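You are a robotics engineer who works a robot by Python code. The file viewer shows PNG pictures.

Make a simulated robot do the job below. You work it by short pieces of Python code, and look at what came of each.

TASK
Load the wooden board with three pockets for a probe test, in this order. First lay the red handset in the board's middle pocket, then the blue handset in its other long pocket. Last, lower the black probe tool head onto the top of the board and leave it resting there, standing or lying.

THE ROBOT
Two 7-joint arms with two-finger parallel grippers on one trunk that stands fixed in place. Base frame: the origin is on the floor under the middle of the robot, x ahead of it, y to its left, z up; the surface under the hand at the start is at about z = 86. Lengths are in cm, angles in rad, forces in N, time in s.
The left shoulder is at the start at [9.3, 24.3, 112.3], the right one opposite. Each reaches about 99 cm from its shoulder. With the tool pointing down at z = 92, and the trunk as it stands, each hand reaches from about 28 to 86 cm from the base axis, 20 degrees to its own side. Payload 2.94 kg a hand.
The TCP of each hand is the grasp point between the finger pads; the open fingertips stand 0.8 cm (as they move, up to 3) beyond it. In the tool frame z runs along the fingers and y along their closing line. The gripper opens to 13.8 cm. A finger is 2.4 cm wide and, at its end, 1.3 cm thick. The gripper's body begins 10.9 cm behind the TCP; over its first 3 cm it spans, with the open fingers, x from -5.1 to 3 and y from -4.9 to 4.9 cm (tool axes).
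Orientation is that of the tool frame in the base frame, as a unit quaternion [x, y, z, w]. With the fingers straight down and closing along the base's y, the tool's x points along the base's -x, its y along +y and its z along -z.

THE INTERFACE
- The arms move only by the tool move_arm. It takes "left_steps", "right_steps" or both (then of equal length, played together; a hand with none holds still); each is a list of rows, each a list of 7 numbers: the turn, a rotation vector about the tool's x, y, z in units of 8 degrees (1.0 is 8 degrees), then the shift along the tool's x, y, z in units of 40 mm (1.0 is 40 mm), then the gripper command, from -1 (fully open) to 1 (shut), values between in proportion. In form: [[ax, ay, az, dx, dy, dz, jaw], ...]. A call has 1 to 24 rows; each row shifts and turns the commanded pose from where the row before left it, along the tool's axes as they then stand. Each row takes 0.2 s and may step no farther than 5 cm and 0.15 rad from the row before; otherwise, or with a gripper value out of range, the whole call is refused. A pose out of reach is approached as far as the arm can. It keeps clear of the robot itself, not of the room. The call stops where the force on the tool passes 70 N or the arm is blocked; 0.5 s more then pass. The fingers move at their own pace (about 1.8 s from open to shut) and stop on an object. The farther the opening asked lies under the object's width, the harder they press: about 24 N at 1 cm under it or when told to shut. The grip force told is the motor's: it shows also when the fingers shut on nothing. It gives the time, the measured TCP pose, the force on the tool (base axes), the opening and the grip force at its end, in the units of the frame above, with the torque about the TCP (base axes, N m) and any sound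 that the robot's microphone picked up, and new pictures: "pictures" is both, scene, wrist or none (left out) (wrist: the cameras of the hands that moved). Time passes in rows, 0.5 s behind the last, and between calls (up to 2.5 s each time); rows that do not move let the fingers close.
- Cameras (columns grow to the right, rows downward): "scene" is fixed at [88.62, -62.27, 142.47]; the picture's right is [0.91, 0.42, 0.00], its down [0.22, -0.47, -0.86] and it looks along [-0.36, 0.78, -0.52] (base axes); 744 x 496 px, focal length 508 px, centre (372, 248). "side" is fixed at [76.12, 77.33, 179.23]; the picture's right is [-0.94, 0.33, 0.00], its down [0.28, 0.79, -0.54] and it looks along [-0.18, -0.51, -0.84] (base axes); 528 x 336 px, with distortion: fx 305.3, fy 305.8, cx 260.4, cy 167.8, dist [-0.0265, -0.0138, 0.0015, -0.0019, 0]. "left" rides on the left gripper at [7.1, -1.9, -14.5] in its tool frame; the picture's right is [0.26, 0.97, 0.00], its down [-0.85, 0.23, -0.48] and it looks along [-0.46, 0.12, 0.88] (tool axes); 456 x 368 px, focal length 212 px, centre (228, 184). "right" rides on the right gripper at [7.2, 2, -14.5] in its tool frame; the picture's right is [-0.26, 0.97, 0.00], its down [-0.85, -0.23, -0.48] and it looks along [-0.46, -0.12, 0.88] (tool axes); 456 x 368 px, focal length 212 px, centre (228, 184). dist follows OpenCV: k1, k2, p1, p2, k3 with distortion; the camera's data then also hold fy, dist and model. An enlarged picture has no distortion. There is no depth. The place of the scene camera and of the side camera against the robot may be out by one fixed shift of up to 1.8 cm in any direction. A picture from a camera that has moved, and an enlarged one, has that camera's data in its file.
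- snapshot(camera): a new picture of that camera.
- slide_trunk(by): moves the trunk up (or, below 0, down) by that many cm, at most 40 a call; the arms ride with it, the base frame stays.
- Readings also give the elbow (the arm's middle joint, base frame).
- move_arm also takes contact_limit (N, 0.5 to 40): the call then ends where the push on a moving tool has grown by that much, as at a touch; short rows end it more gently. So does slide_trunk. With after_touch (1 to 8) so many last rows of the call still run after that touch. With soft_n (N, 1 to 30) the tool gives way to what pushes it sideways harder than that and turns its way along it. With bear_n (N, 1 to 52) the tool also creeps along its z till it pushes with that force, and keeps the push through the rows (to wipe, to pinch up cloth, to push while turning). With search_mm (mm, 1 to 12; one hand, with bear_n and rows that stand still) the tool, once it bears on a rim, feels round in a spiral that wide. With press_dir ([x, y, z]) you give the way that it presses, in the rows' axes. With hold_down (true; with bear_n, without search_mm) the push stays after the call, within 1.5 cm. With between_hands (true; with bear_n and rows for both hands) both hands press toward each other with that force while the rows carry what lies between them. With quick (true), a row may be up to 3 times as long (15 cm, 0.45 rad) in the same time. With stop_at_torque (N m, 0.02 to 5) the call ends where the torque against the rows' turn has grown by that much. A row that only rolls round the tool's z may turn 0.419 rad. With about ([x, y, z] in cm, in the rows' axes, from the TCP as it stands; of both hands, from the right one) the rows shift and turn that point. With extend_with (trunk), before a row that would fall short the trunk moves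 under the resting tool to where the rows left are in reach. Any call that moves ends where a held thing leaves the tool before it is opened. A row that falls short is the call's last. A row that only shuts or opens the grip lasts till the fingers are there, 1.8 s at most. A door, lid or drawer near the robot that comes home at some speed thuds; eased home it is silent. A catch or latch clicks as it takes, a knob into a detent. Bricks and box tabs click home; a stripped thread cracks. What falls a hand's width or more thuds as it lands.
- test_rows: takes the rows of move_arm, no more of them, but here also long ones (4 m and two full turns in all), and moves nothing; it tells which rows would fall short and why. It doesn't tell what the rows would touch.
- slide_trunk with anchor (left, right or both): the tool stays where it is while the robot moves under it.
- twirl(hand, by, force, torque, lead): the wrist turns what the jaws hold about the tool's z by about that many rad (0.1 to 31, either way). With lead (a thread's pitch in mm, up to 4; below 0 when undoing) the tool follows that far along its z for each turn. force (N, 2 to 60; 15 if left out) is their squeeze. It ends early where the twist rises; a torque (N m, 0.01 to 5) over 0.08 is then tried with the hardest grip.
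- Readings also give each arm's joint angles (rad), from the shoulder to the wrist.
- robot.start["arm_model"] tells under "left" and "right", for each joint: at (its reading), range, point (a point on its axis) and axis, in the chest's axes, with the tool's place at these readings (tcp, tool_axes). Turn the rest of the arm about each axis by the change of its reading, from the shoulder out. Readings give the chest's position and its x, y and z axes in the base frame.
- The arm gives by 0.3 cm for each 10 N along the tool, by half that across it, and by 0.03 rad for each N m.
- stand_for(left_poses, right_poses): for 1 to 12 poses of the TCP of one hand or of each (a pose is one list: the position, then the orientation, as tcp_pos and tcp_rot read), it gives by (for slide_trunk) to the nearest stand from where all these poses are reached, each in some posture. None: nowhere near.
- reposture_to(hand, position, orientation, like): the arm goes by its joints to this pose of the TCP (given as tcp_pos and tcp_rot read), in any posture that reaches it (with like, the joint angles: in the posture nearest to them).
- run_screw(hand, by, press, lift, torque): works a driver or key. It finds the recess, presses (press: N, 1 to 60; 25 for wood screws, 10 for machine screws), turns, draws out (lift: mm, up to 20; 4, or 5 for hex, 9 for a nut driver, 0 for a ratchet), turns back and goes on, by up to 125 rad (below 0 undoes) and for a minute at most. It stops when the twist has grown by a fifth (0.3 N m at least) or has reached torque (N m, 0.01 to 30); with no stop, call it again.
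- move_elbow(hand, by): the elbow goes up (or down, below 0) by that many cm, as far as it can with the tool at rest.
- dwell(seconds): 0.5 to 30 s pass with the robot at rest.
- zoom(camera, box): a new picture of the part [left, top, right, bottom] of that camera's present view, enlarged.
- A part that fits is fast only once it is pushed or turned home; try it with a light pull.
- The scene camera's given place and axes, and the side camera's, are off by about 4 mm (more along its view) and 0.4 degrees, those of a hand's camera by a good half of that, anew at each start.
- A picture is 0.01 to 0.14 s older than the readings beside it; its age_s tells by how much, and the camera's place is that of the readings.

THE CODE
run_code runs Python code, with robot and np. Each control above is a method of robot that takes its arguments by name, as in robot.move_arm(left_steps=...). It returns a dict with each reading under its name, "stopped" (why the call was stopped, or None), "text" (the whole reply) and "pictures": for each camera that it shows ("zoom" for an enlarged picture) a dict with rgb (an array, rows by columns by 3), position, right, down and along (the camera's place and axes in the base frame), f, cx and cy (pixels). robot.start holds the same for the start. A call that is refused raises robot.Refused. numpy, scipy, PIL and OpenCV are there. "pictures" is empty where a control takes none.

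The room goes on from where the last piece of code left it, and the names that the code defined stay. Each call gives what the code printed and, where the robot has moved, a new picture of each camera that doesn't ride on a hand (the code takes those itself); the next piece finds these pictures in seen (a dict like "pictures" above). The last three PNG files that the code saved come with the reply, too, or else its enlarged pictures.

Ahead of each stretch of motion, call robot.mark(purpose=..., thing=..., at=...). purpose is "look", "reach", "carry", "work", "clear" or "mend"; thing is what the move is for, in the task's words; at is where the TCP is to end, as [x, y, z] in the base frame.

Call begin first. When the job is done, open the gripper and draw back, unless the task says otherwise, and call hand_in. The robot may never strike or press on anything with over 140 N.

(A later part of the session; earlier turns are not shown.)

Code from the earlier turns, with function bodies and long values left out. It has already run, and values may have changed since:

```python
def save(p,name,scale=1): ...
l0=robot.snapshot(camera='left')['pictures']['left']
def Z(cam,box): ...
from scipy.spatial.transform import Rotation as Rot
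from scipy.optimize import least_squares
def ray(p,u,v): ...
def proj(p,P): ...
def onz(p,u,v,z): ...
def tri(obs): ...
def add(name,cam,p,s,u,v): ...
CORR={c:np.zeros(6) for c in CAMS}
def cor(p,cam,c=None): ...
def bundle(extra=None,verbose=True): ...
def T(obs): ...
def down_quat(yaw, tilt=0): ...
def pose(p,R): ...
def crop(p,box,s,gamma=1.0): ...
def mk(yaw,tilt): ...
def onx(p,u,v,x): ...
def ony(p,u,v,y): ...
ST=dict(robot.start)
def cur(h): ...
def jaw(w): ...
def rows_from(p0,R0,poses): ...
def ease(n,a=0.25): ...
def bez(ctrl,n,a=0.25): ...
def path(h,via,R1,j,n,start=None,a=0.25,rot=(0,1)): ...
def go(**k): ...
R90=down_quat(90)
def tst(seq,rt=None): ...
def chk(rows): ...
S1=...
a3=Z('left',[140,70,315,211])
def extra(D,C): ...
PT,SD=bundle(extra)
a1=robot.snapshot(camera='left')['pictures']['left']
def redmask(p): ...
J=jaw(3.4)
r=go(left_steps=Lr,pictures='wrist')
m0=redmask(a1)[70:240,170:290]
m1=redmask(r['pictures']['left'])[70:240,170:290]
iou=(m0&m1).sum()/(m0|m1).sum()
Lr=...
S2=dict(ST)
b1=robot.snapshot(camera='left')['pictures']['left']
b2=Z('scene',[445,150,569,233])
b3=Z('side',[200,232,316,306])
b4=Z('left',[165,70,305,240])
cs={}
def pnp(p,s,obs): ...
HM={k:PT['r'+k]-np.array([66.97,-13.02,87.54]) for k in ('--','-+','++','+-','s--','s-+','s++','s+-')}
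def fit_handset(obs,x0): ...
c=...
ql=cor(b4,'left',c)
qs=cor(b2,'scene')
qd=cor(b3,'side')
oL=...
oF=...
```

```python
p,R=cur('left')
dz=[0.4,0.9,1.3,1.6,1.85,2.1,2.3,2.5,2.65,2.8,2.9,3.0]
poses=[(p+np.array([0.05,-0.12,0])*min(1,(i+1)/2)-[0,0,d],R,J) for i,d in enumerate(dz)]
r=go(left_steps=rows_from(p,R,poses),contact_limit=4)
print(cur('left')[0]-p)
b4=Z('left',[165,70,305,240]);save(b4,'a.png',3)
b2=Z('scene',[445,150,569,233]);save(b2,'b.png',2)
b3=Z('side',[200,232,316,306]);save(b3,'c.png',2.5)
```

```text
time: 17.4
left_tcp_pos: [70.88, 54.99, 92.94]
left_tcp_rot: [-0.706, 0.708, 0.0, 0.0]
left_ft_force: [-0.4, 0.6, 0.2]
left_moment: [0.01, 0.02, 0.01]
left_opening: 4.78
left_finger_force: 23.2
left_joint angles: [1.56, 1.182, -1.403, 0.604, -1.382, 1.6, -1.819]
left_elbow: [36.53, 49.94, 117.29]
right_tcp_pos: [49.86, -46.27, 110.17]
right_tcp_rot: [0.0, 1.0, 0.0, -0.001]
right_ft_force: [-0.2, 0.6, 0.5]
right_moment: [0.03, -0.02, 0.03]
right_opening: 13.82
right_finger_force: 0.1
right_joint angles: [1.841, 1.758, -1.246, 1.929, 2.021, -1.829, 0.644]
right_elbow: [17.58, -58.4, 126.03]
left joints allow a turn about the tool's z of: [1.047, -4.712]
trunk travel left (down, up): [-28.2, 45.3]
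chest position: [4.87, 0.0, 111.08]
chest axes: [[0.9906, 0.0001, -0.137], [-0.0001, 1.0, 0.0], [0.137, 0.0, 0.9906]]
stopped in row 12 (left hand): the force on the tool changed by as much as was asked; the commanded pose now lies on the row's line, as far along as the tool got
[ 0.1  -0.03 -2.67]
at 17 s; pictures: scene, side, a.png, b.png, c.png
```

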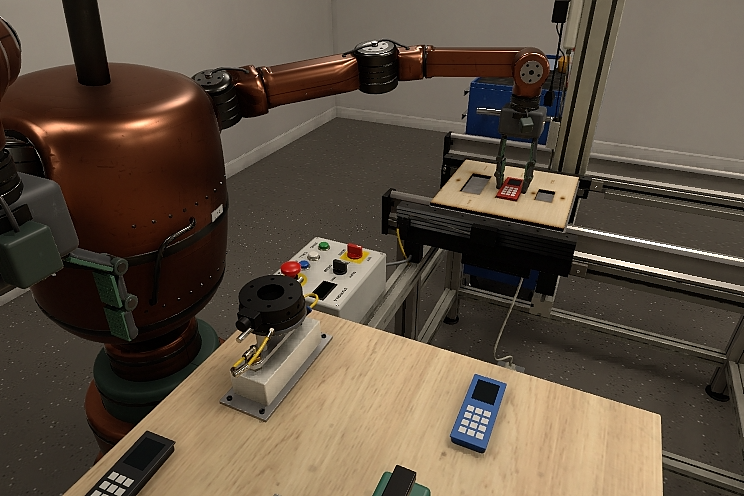

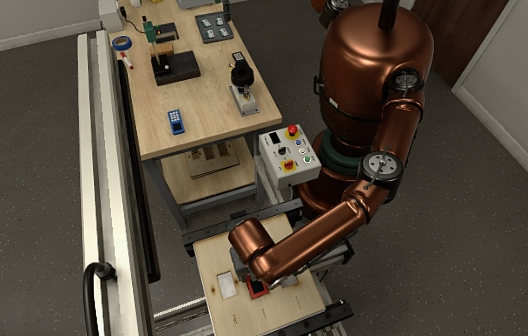

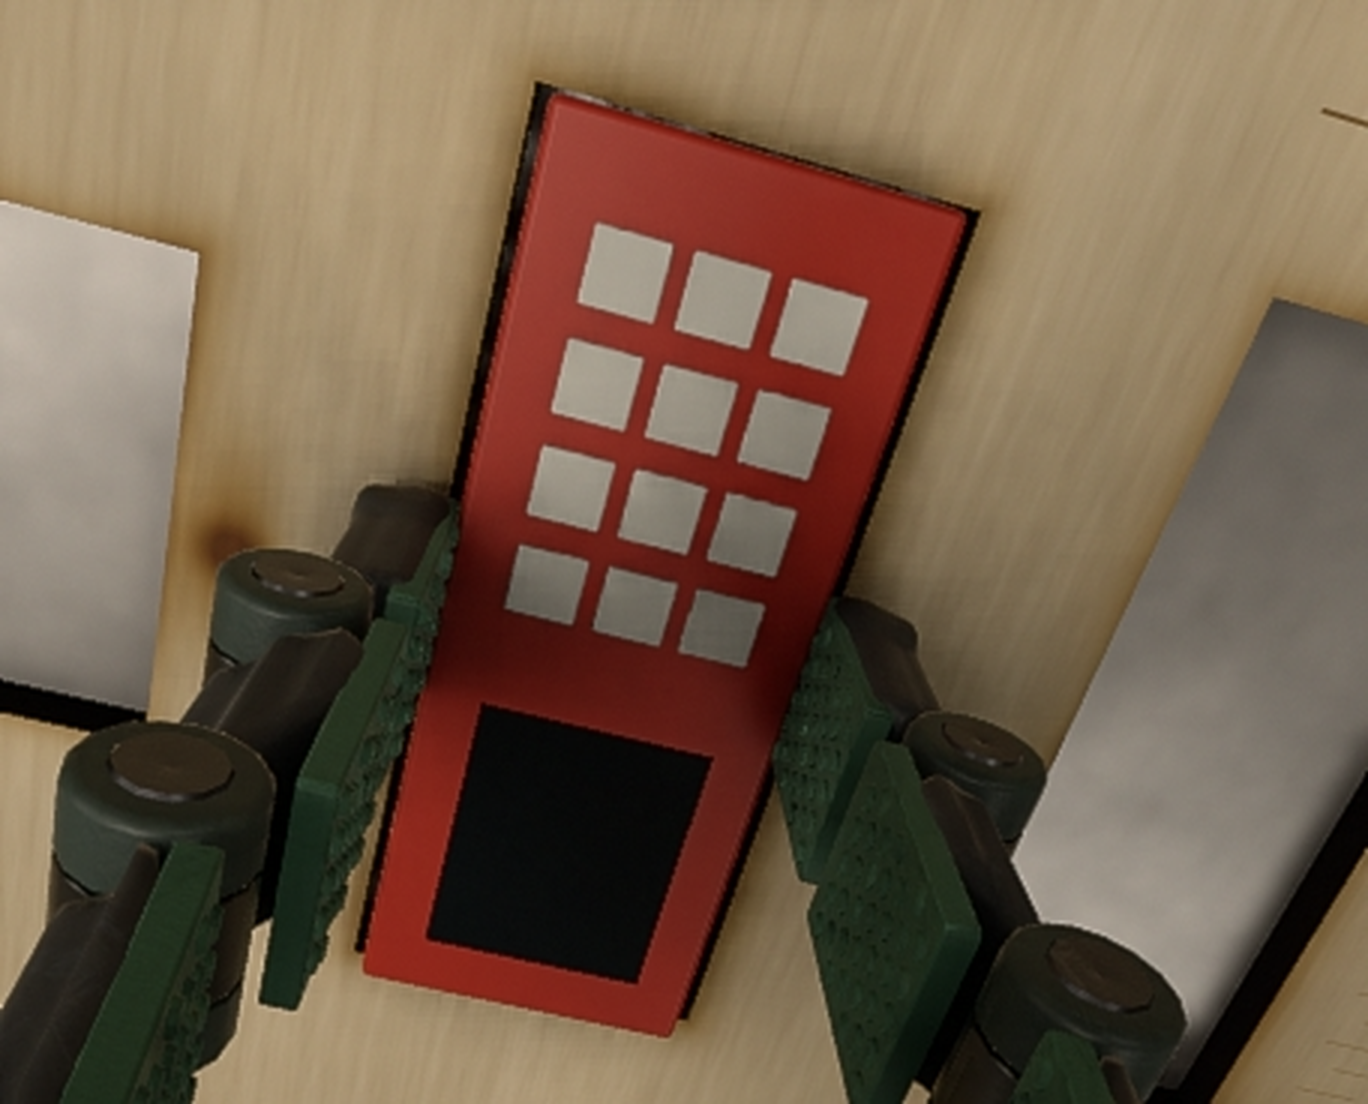

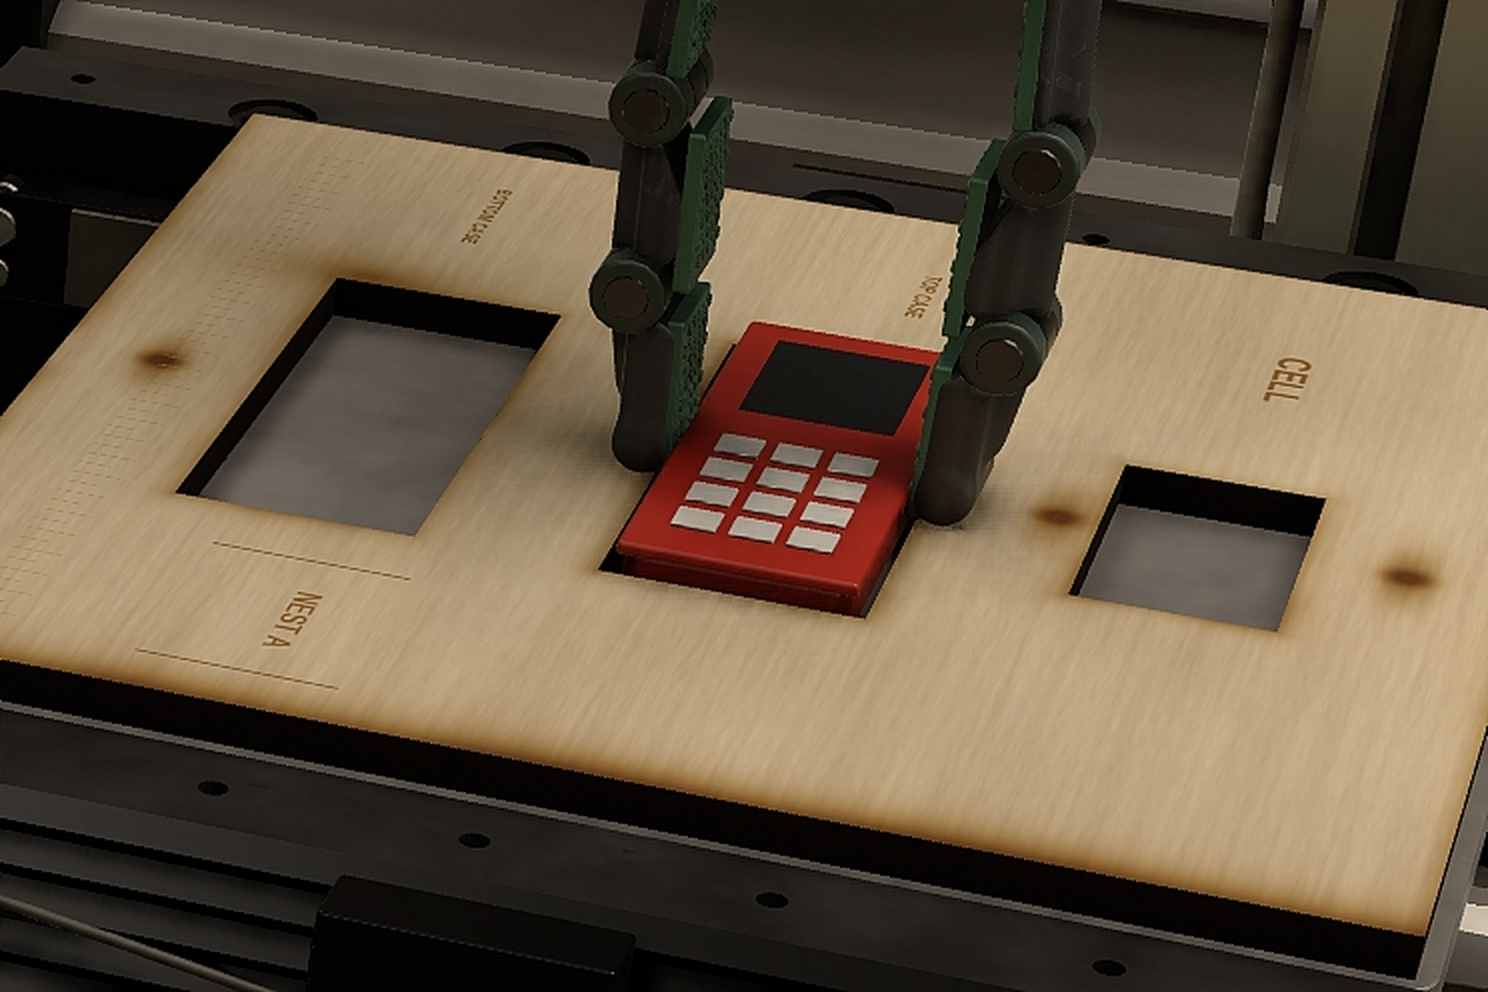

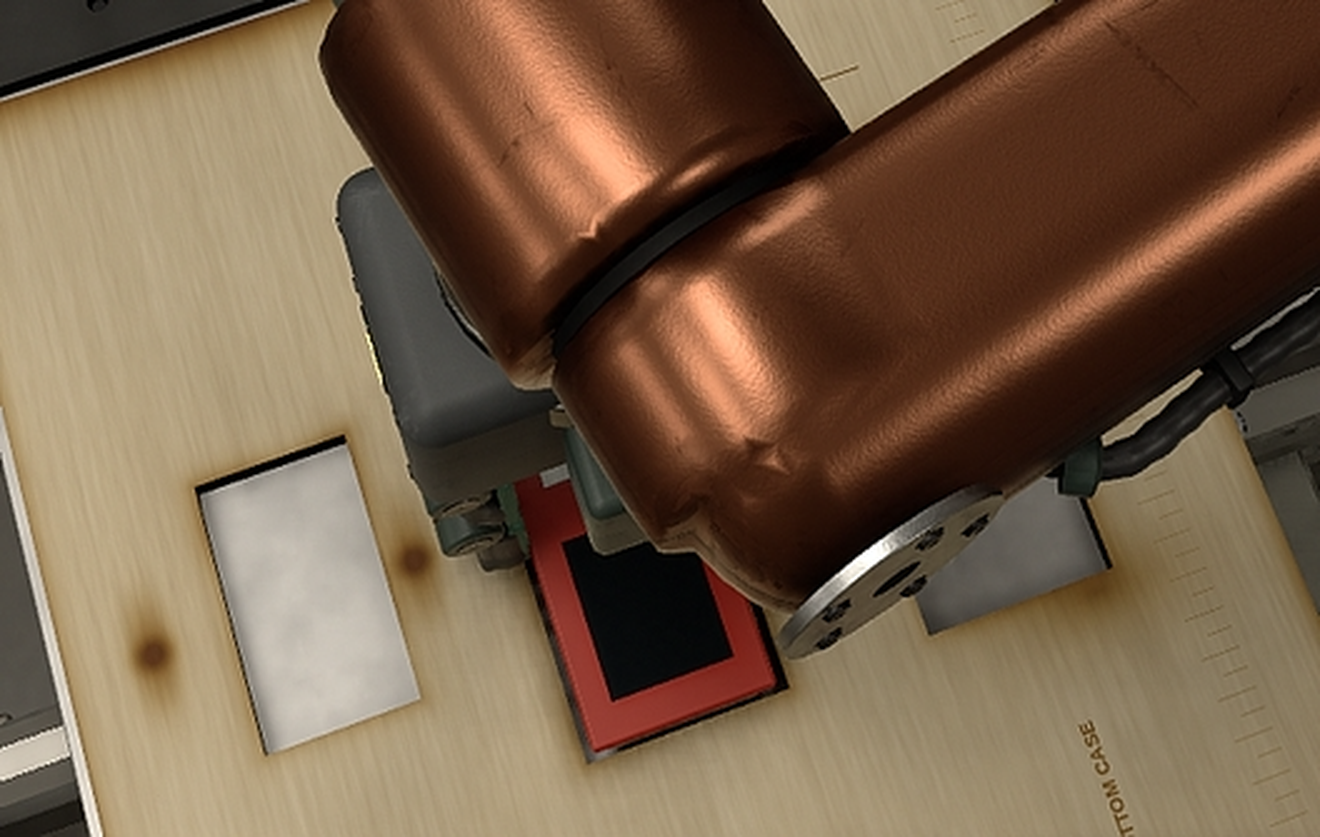

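```python
Rb=down_quat(180,24)
p,R=cur('left')
up,_=path('left',[p+[0,-0.3,3.5]],R,jaw(6.6),4,a=0.4)
Lr,_=path('left',[[69,48,102],[72,0,100],[80.3,-13.0,96],[80.6,-13.0,91.3]],Rb,jaw(13.3),24,start=(p+[0,-0.3,3.5],R),rot=(0.02,0.85));chk(Lr)
t=tst([(q[0],q[1]) for q in _[1::2]]);print(t)
if t.startswith('every'):
    robot.mark(purpose='clear',thing='red handset',at=list(p+[0,-0.3,3.5]))
    go(left_steps=[[0,0,0,0,0,0,jaw(6.6)]]+up)
    robot.mark(purpose='reach',thing='blue handset',at=[80.86,-13.0,88.55])
    Lr,_=path('left',[[69,48,102],[72,0,100],[80.3,-13.0,96],[80.6,-13.0,91.3]],Rb,jaw(13.3),24,rot=(0.02,0.85))
    go(left_steps=Lr)
    S3=dict(ST)
    c1=robot.snapshot(camera='left')['pictures']['left'];crop(c1,[0,0,456,368],3,0.75).save('a.png')
    c2=Z('scene',[400,325,580,460]);crop(c2,[0,0,744,496],2,0.75).save('b.png')
    c3=Z('scene',[445,150,569,233]);save(c3,'c.png',2)
```

```text
max step cm 3.97 rad 0.108
every row is in reach
time: 19.3
left_tcp_pos: [70.69, 54.77, 96.33]
left_tcp_rot: [-0.706, 0.708, 0.0, 0.0]
left_ft_force: [0.1, -0.3, -0.2]
left_moment: [-0.02, 0.02, -0.02]
left_opening: 6.55
left_finger_force: 0.1
left_joint angles: [1.618, 1.182, -1.405, 0.579, -1.398, 1.658, -1.826]
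left_elbow: [36.43, 49.64, 118.67]
right_tcp_pos: [49.88, -46.26, 110.16]
right_tcp_rot: [0.0, 1.0, 0.0, -0.002]
right_ft_force: [0.3, 0.8, 0.2]
right_moment: [0.02, 0.01, 0.01]
right_opening: 13.82
right_finger_force: 0.1
right_joint angles: [1.841, 1.758, -1.246, 1.929, 2.021, -1.829, 0.644]
right_elbow: [17.58, -58.4, 126.03]
left joints allow a turn about the tool's z of: [1.047, -4.712]
trunk travel left (down, up): [-28.2, 45.3]
chest position: [4.89, 0.0, 111.08]
chest axes: [[0.9905, 0.0, -0.1372], [0.0, 1.0, 0.0], [0.1372, 0.0, 0.9905]]
time: 24.5
left_tcp_pos: [80.69, -13.24, 91.55]
left_tcp_rot: [0.979, 0.0, 0.206, 0.002]
left_ft_force: [0.4, 0.3, 0.0]
left_moment: [0.01, -0.02, -0.01]
left_opening: 13.26
left_finger_force: 0.0
left_joint angles: [1.869, 0.065, -1.436, 0.305, -1.611, 1.248, 0.654]
left_elbow: [43.64, 9.44, 115.41]
right_tcp_pos: [49.87, -46.32, 110.15]
right_tcp_rot: [0.0, 1.0, 0.0, -0.001]
right_ft_force: [0.6, 0.5, 0.5]
right_moment: [-0.01, -0.02, 0.0]
right_opening: 13.82
right_finger_force: 0.1
right_joint angles: [1.84, 1.758, -1.246, 1.93, 2.019, -1.827, 0.644]
right_elbow: [17.58, -58.4, 126.03]
left joints allow a turn about the tool's z of: [3.665, -2.269]
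trunk travel left (down, up): [-28.2, 45.3]
chest position: [4.85, -0.03, 111.15]
chest axes: [[0.9906, 0.0001, -0.1366], [0.0, 1.0, 0.0005], [0.1366, -0.0005, 0.9906]]
at 25 s; pictures: scene, side, a.png, b.png, c.png
```

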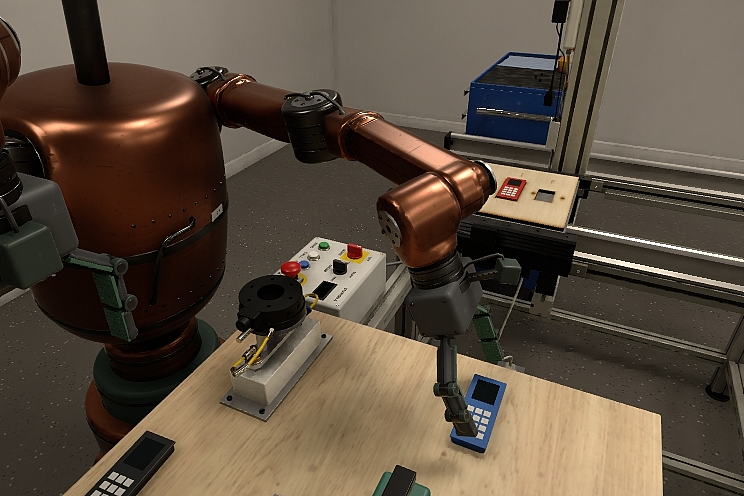

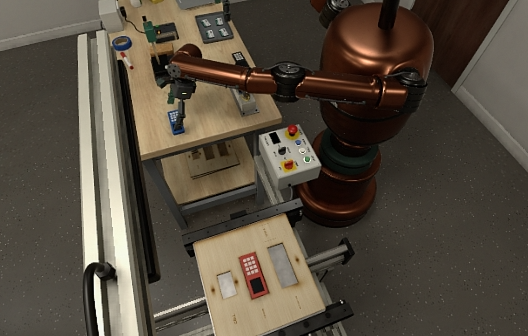

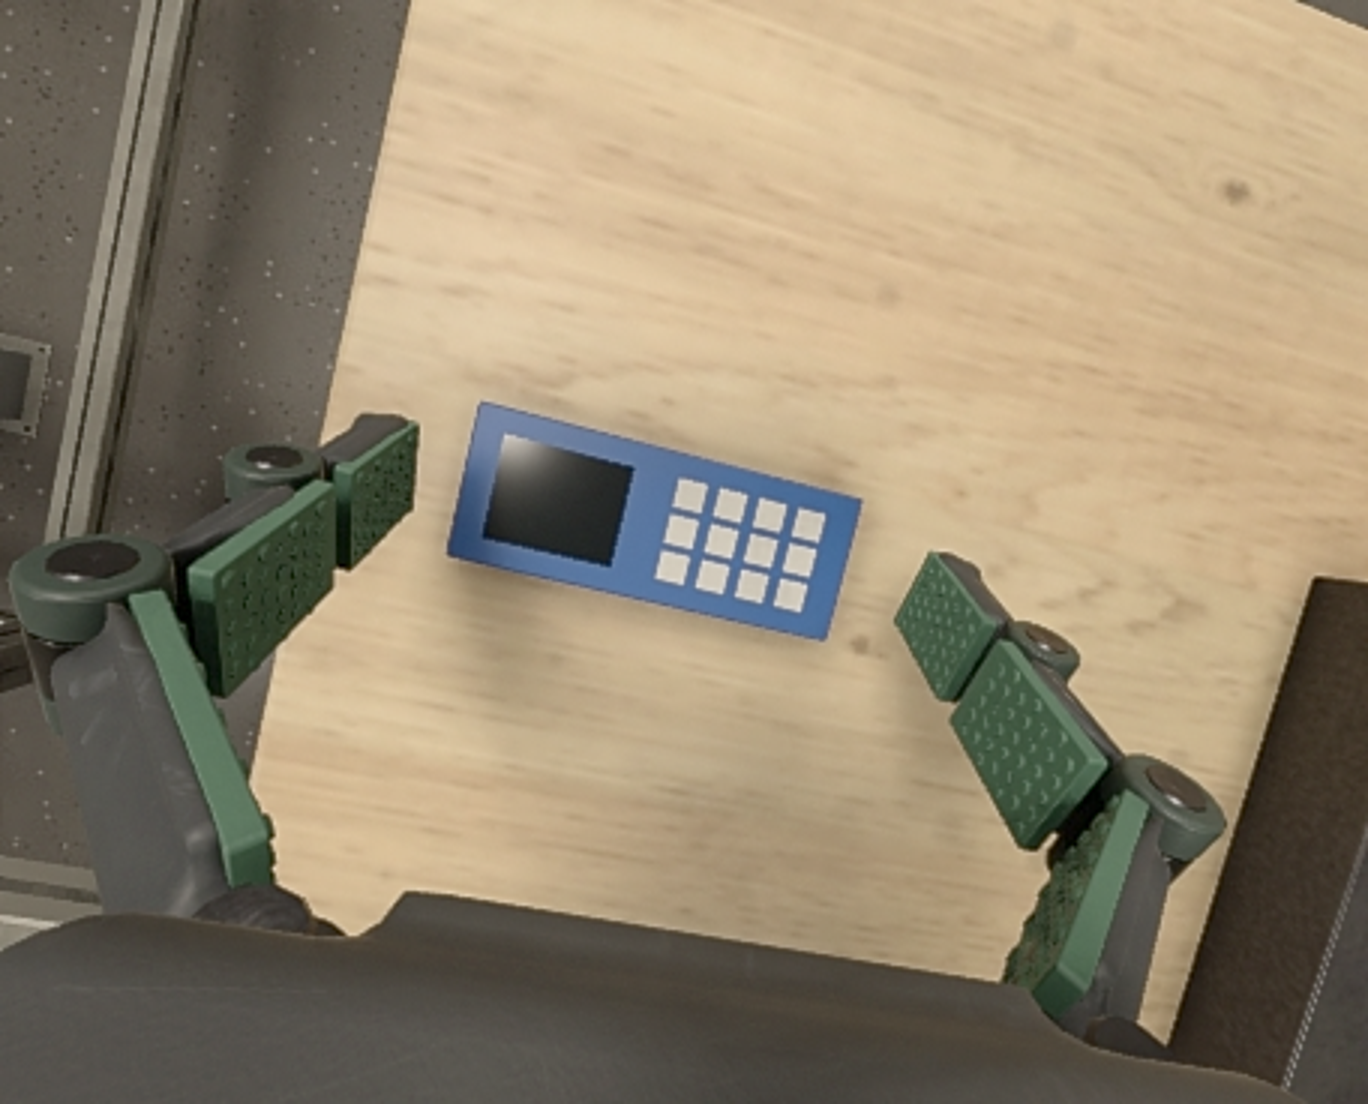

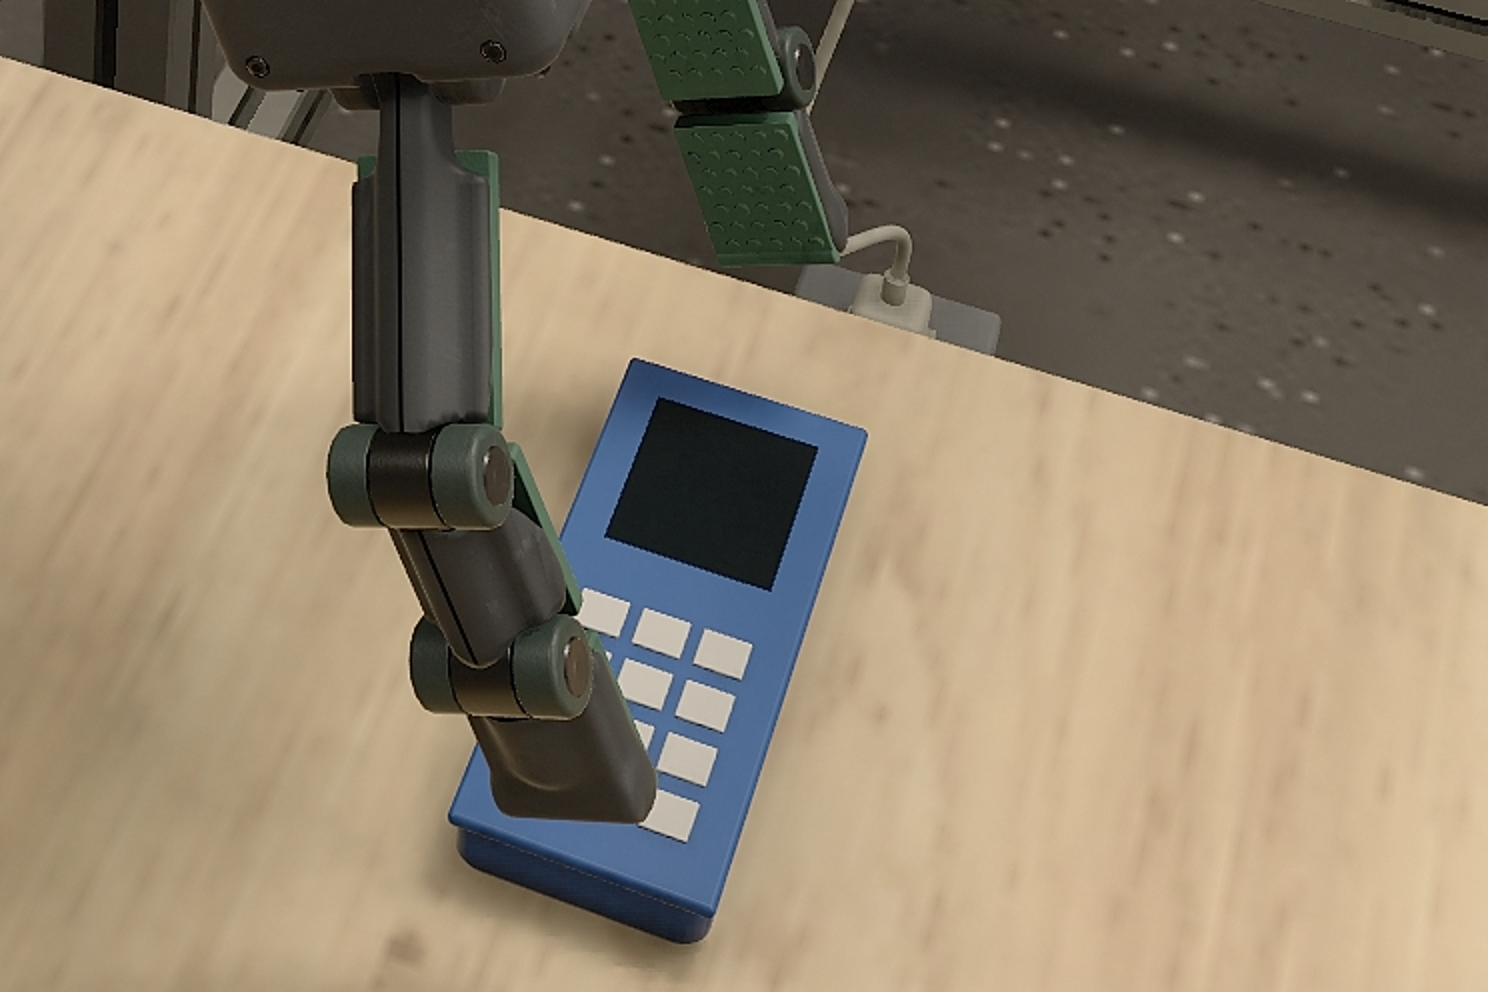

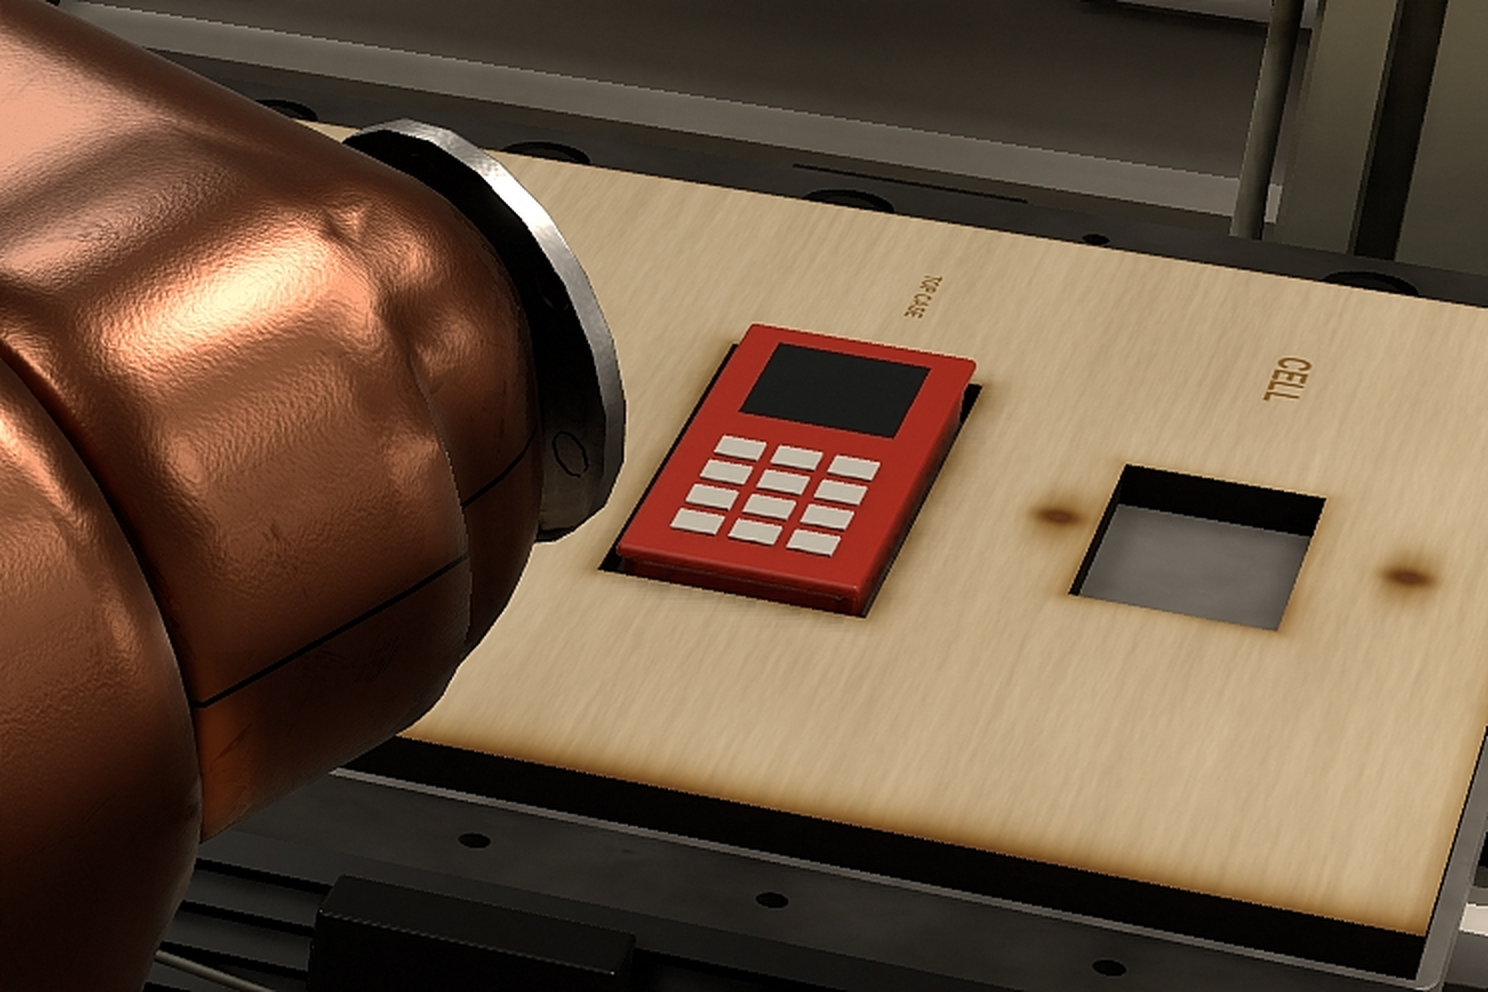

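```python
c4=Z('left',[110,100,350,270]);crop(c4,[0,0,456,368],3,0.75).save('a.png')
c=pnp(c1,3,[('b++',(481,401)),('b+-',(863,499)),('b--',(825,641)),('b-+',(445,554)),('bs++',(505,434)),('bs+-',(635,467)),('bs--',(611,567)),('bs-+',(481,537))])
ql=cor(c1,'left',c);qs=cor(c2,'scene')
p3,R3=cur('left')
for n,a,b in [('far tip low',(413,511),(720,266)),('far tip high',(418,424),(838,262)),('far pin',(273,459),(803,66)),('near pin',(1046,640),(576,667)),('near pin up',(1174,787),(497,475))]:
    X,e=tri([(ql,a[0]/3,a[1]/3),(qs,b[0]/2,b[1]/2)]);print(n,X,R3.inv().apply(X-p3),np.round(e,2))
def intool(p,S,s,uv,x=1.35):
    o,d=ray(cor(p,'left'),uv[0]/s,uv[1]/s);Rr_=Rot.from_quat(S['left_tcp_rot']);o=Rr_.inv().apply(o-S['left_tcp_pos']);d=Rr_.inv().apply(d)
    return o+d*(x-o[0])/d[0]
pins=[]
for w,p,S,s,uvs in [(13.79,l0,robot.start,2,[(166,305),(704,434)]),(13.26,c1,S3,3,[(273,459),(1046,640)]),(6.44,a3,S1,3,[(168,670),(1194,920)]),(4.78,b1,S2,3,[(524,478),(839,552)])]:
    A=[intool(p,S,s,uv) for uv in uvs];print(w,A);pins.append((w/2,(A[0][2]+A[1][2])/2))
pins=np.array(pins)
f=least_squares(lambda x:x[0]+np.sqrt(x[1]**2-(pins[:,0]-x[2])**2)-pins[:,1],[-7,7,2]);print(f.x,f.fun)
pinz=lambda w:f.x[0]+np.sqrt(f.x[1]**2-(w/2-f.x[2])**2)
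print([(w,round(pinz(w)-pinz(13.79)+0.8,2)) for w in (13.26,12.3,12,11.2,9,8.6,6.44,4.78)])
```

```text
pnp [-0.05 -0.07 -0.2 ] [-0.02  0.29 -0.11] rms 0.4697168658986184
far tip low [79.94 -6.44 90.1 ] [-1.27 -6.81  1.  ] [0.02 0.02]
far tip high [82.13 -6.39 91.04] [ 1.12 -6.86  1.02] [0.02 0.02]
far pin [80.71 -5.01 94.4 ] [ 1.18 -8.22 -2.63] [0.01 0.01]
near pin [ 80.81 -21.2   94.58] [ 1.32  7.98 -2.69] [0.01 0.01]
near pin up [ 79.21 -21.28  98.24] [ 1.34  8.07 -6.69] [0.01 0.01]
13.79 [array([ 1.35, -8.4 , -2.96]), array([ 1.35,  7.99, -3.08])]
13.26 [array([ 1.35, -8.3 , -2.27]), array([ 1.35,  8.22, -2.17])]
6.44 [array([ 1.35, -4.63, -0.91]), array([ 1.35,  4.58, -0.82])]
4.78 [array([ 1.35, -3.79, -0.68]), array([ 1.35,  3.71, -0.52])]
[-4.31  3.7   3.47] [ 0.1  -0.17  0.25 -0.17]
[(13.26, np.float64(1.33)), (12.3, np.float64(1.96)), (12, np.float64(2.11)), (11.2, np.float64(2.43)), (9, np.float64(2.96)), (8.6, np.float64(3.02)), (6.44, np.float64(3.1)), (4.78, np.float64(2.95))]
at 25 s; pictures: a.png
```

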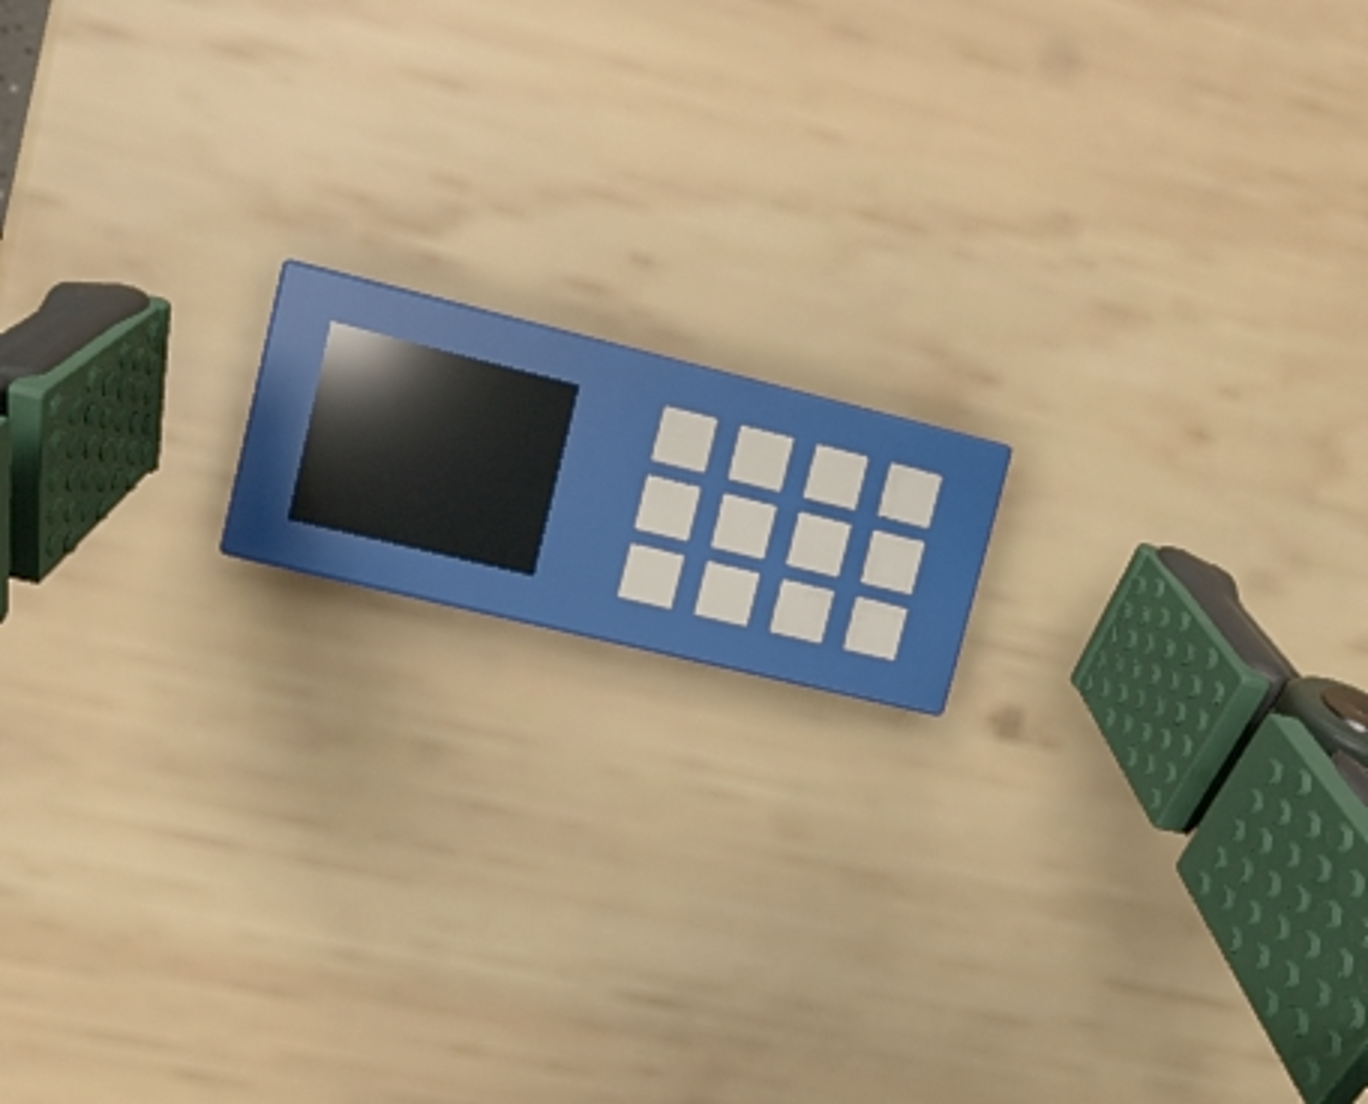

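```python
p,R=cur('left');d=np.array([0.12,0.1,-3.05])
robot.mark(purpose='reach',thing='blue handset',at=list(p+d))
Lr,_=path('left',[p+[0.1,0.1,-1],p+d],R,jaw(13.3),8,a=0.25)
r=go(left_steps=Lr,contact_limit=5);print(cur('left')[0]-p)
c2=Z('scene',[400,325,580,460]);crop(c2,[0,0,744,496],2,0.75).save('b.png')
c4=Z('left',[110,100,350,270]);crop(c4,[0,0,456,368],3,0.75).save('a.png')
c5=Z('side',[135,90,223,146]);crop(c5,[0,0,528,336],3,0.75).save('c.png')
```

```text
time: 26.5
left_tcp_pos: [80.83, -12.94, 88.43]
left_tcp_rot: [0.978, 0.0, 0.207, 0.002]
left_ft_force: [0.1, -0.2, -0.1]
left_moment: [0.0, -0.03, 0.0]
left_opening: 13.26
left_finger_force: 0.0
left_joint angles: [1.829, 0.049, -1.45, 0.297, -1.623, 1.206, 0.658]
left_elbow: [43.89, 9.44, 113.65]
right_tcp_pos: [49.88, -46.31, 110.15]
right_tcp_rot: [0.0, 1.0, 0.0, -0.001]
right_ft_force: [0.0, 0.6, -0.3]
right_moment: [-0.04, 0.05, 0.02]
right_opening: 13.82
right_finger_force: 0.0
right_joint angles: [1.84, 1.758, -1.246, 1.93, 2.019, -1.827, 0.642]
right_elbow: [17.58, -58.4, 126.03]
left joints allow a turn about the tool's z of: [3.665, -2.269]
trunk travel left (down, up): [-28.2, 45.3]
chest position: [4.85, -0.02, 111.15]
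chest axes: [[0.9906, 0.0, -0.1367], [0.0, 1.0, 0.0003], [0.1367, -0.0003, 0.9906]]
[ 0.14  0.3  -3.12]
at 27 s; pictures: scene, side, b.png, a.png, c.png
```

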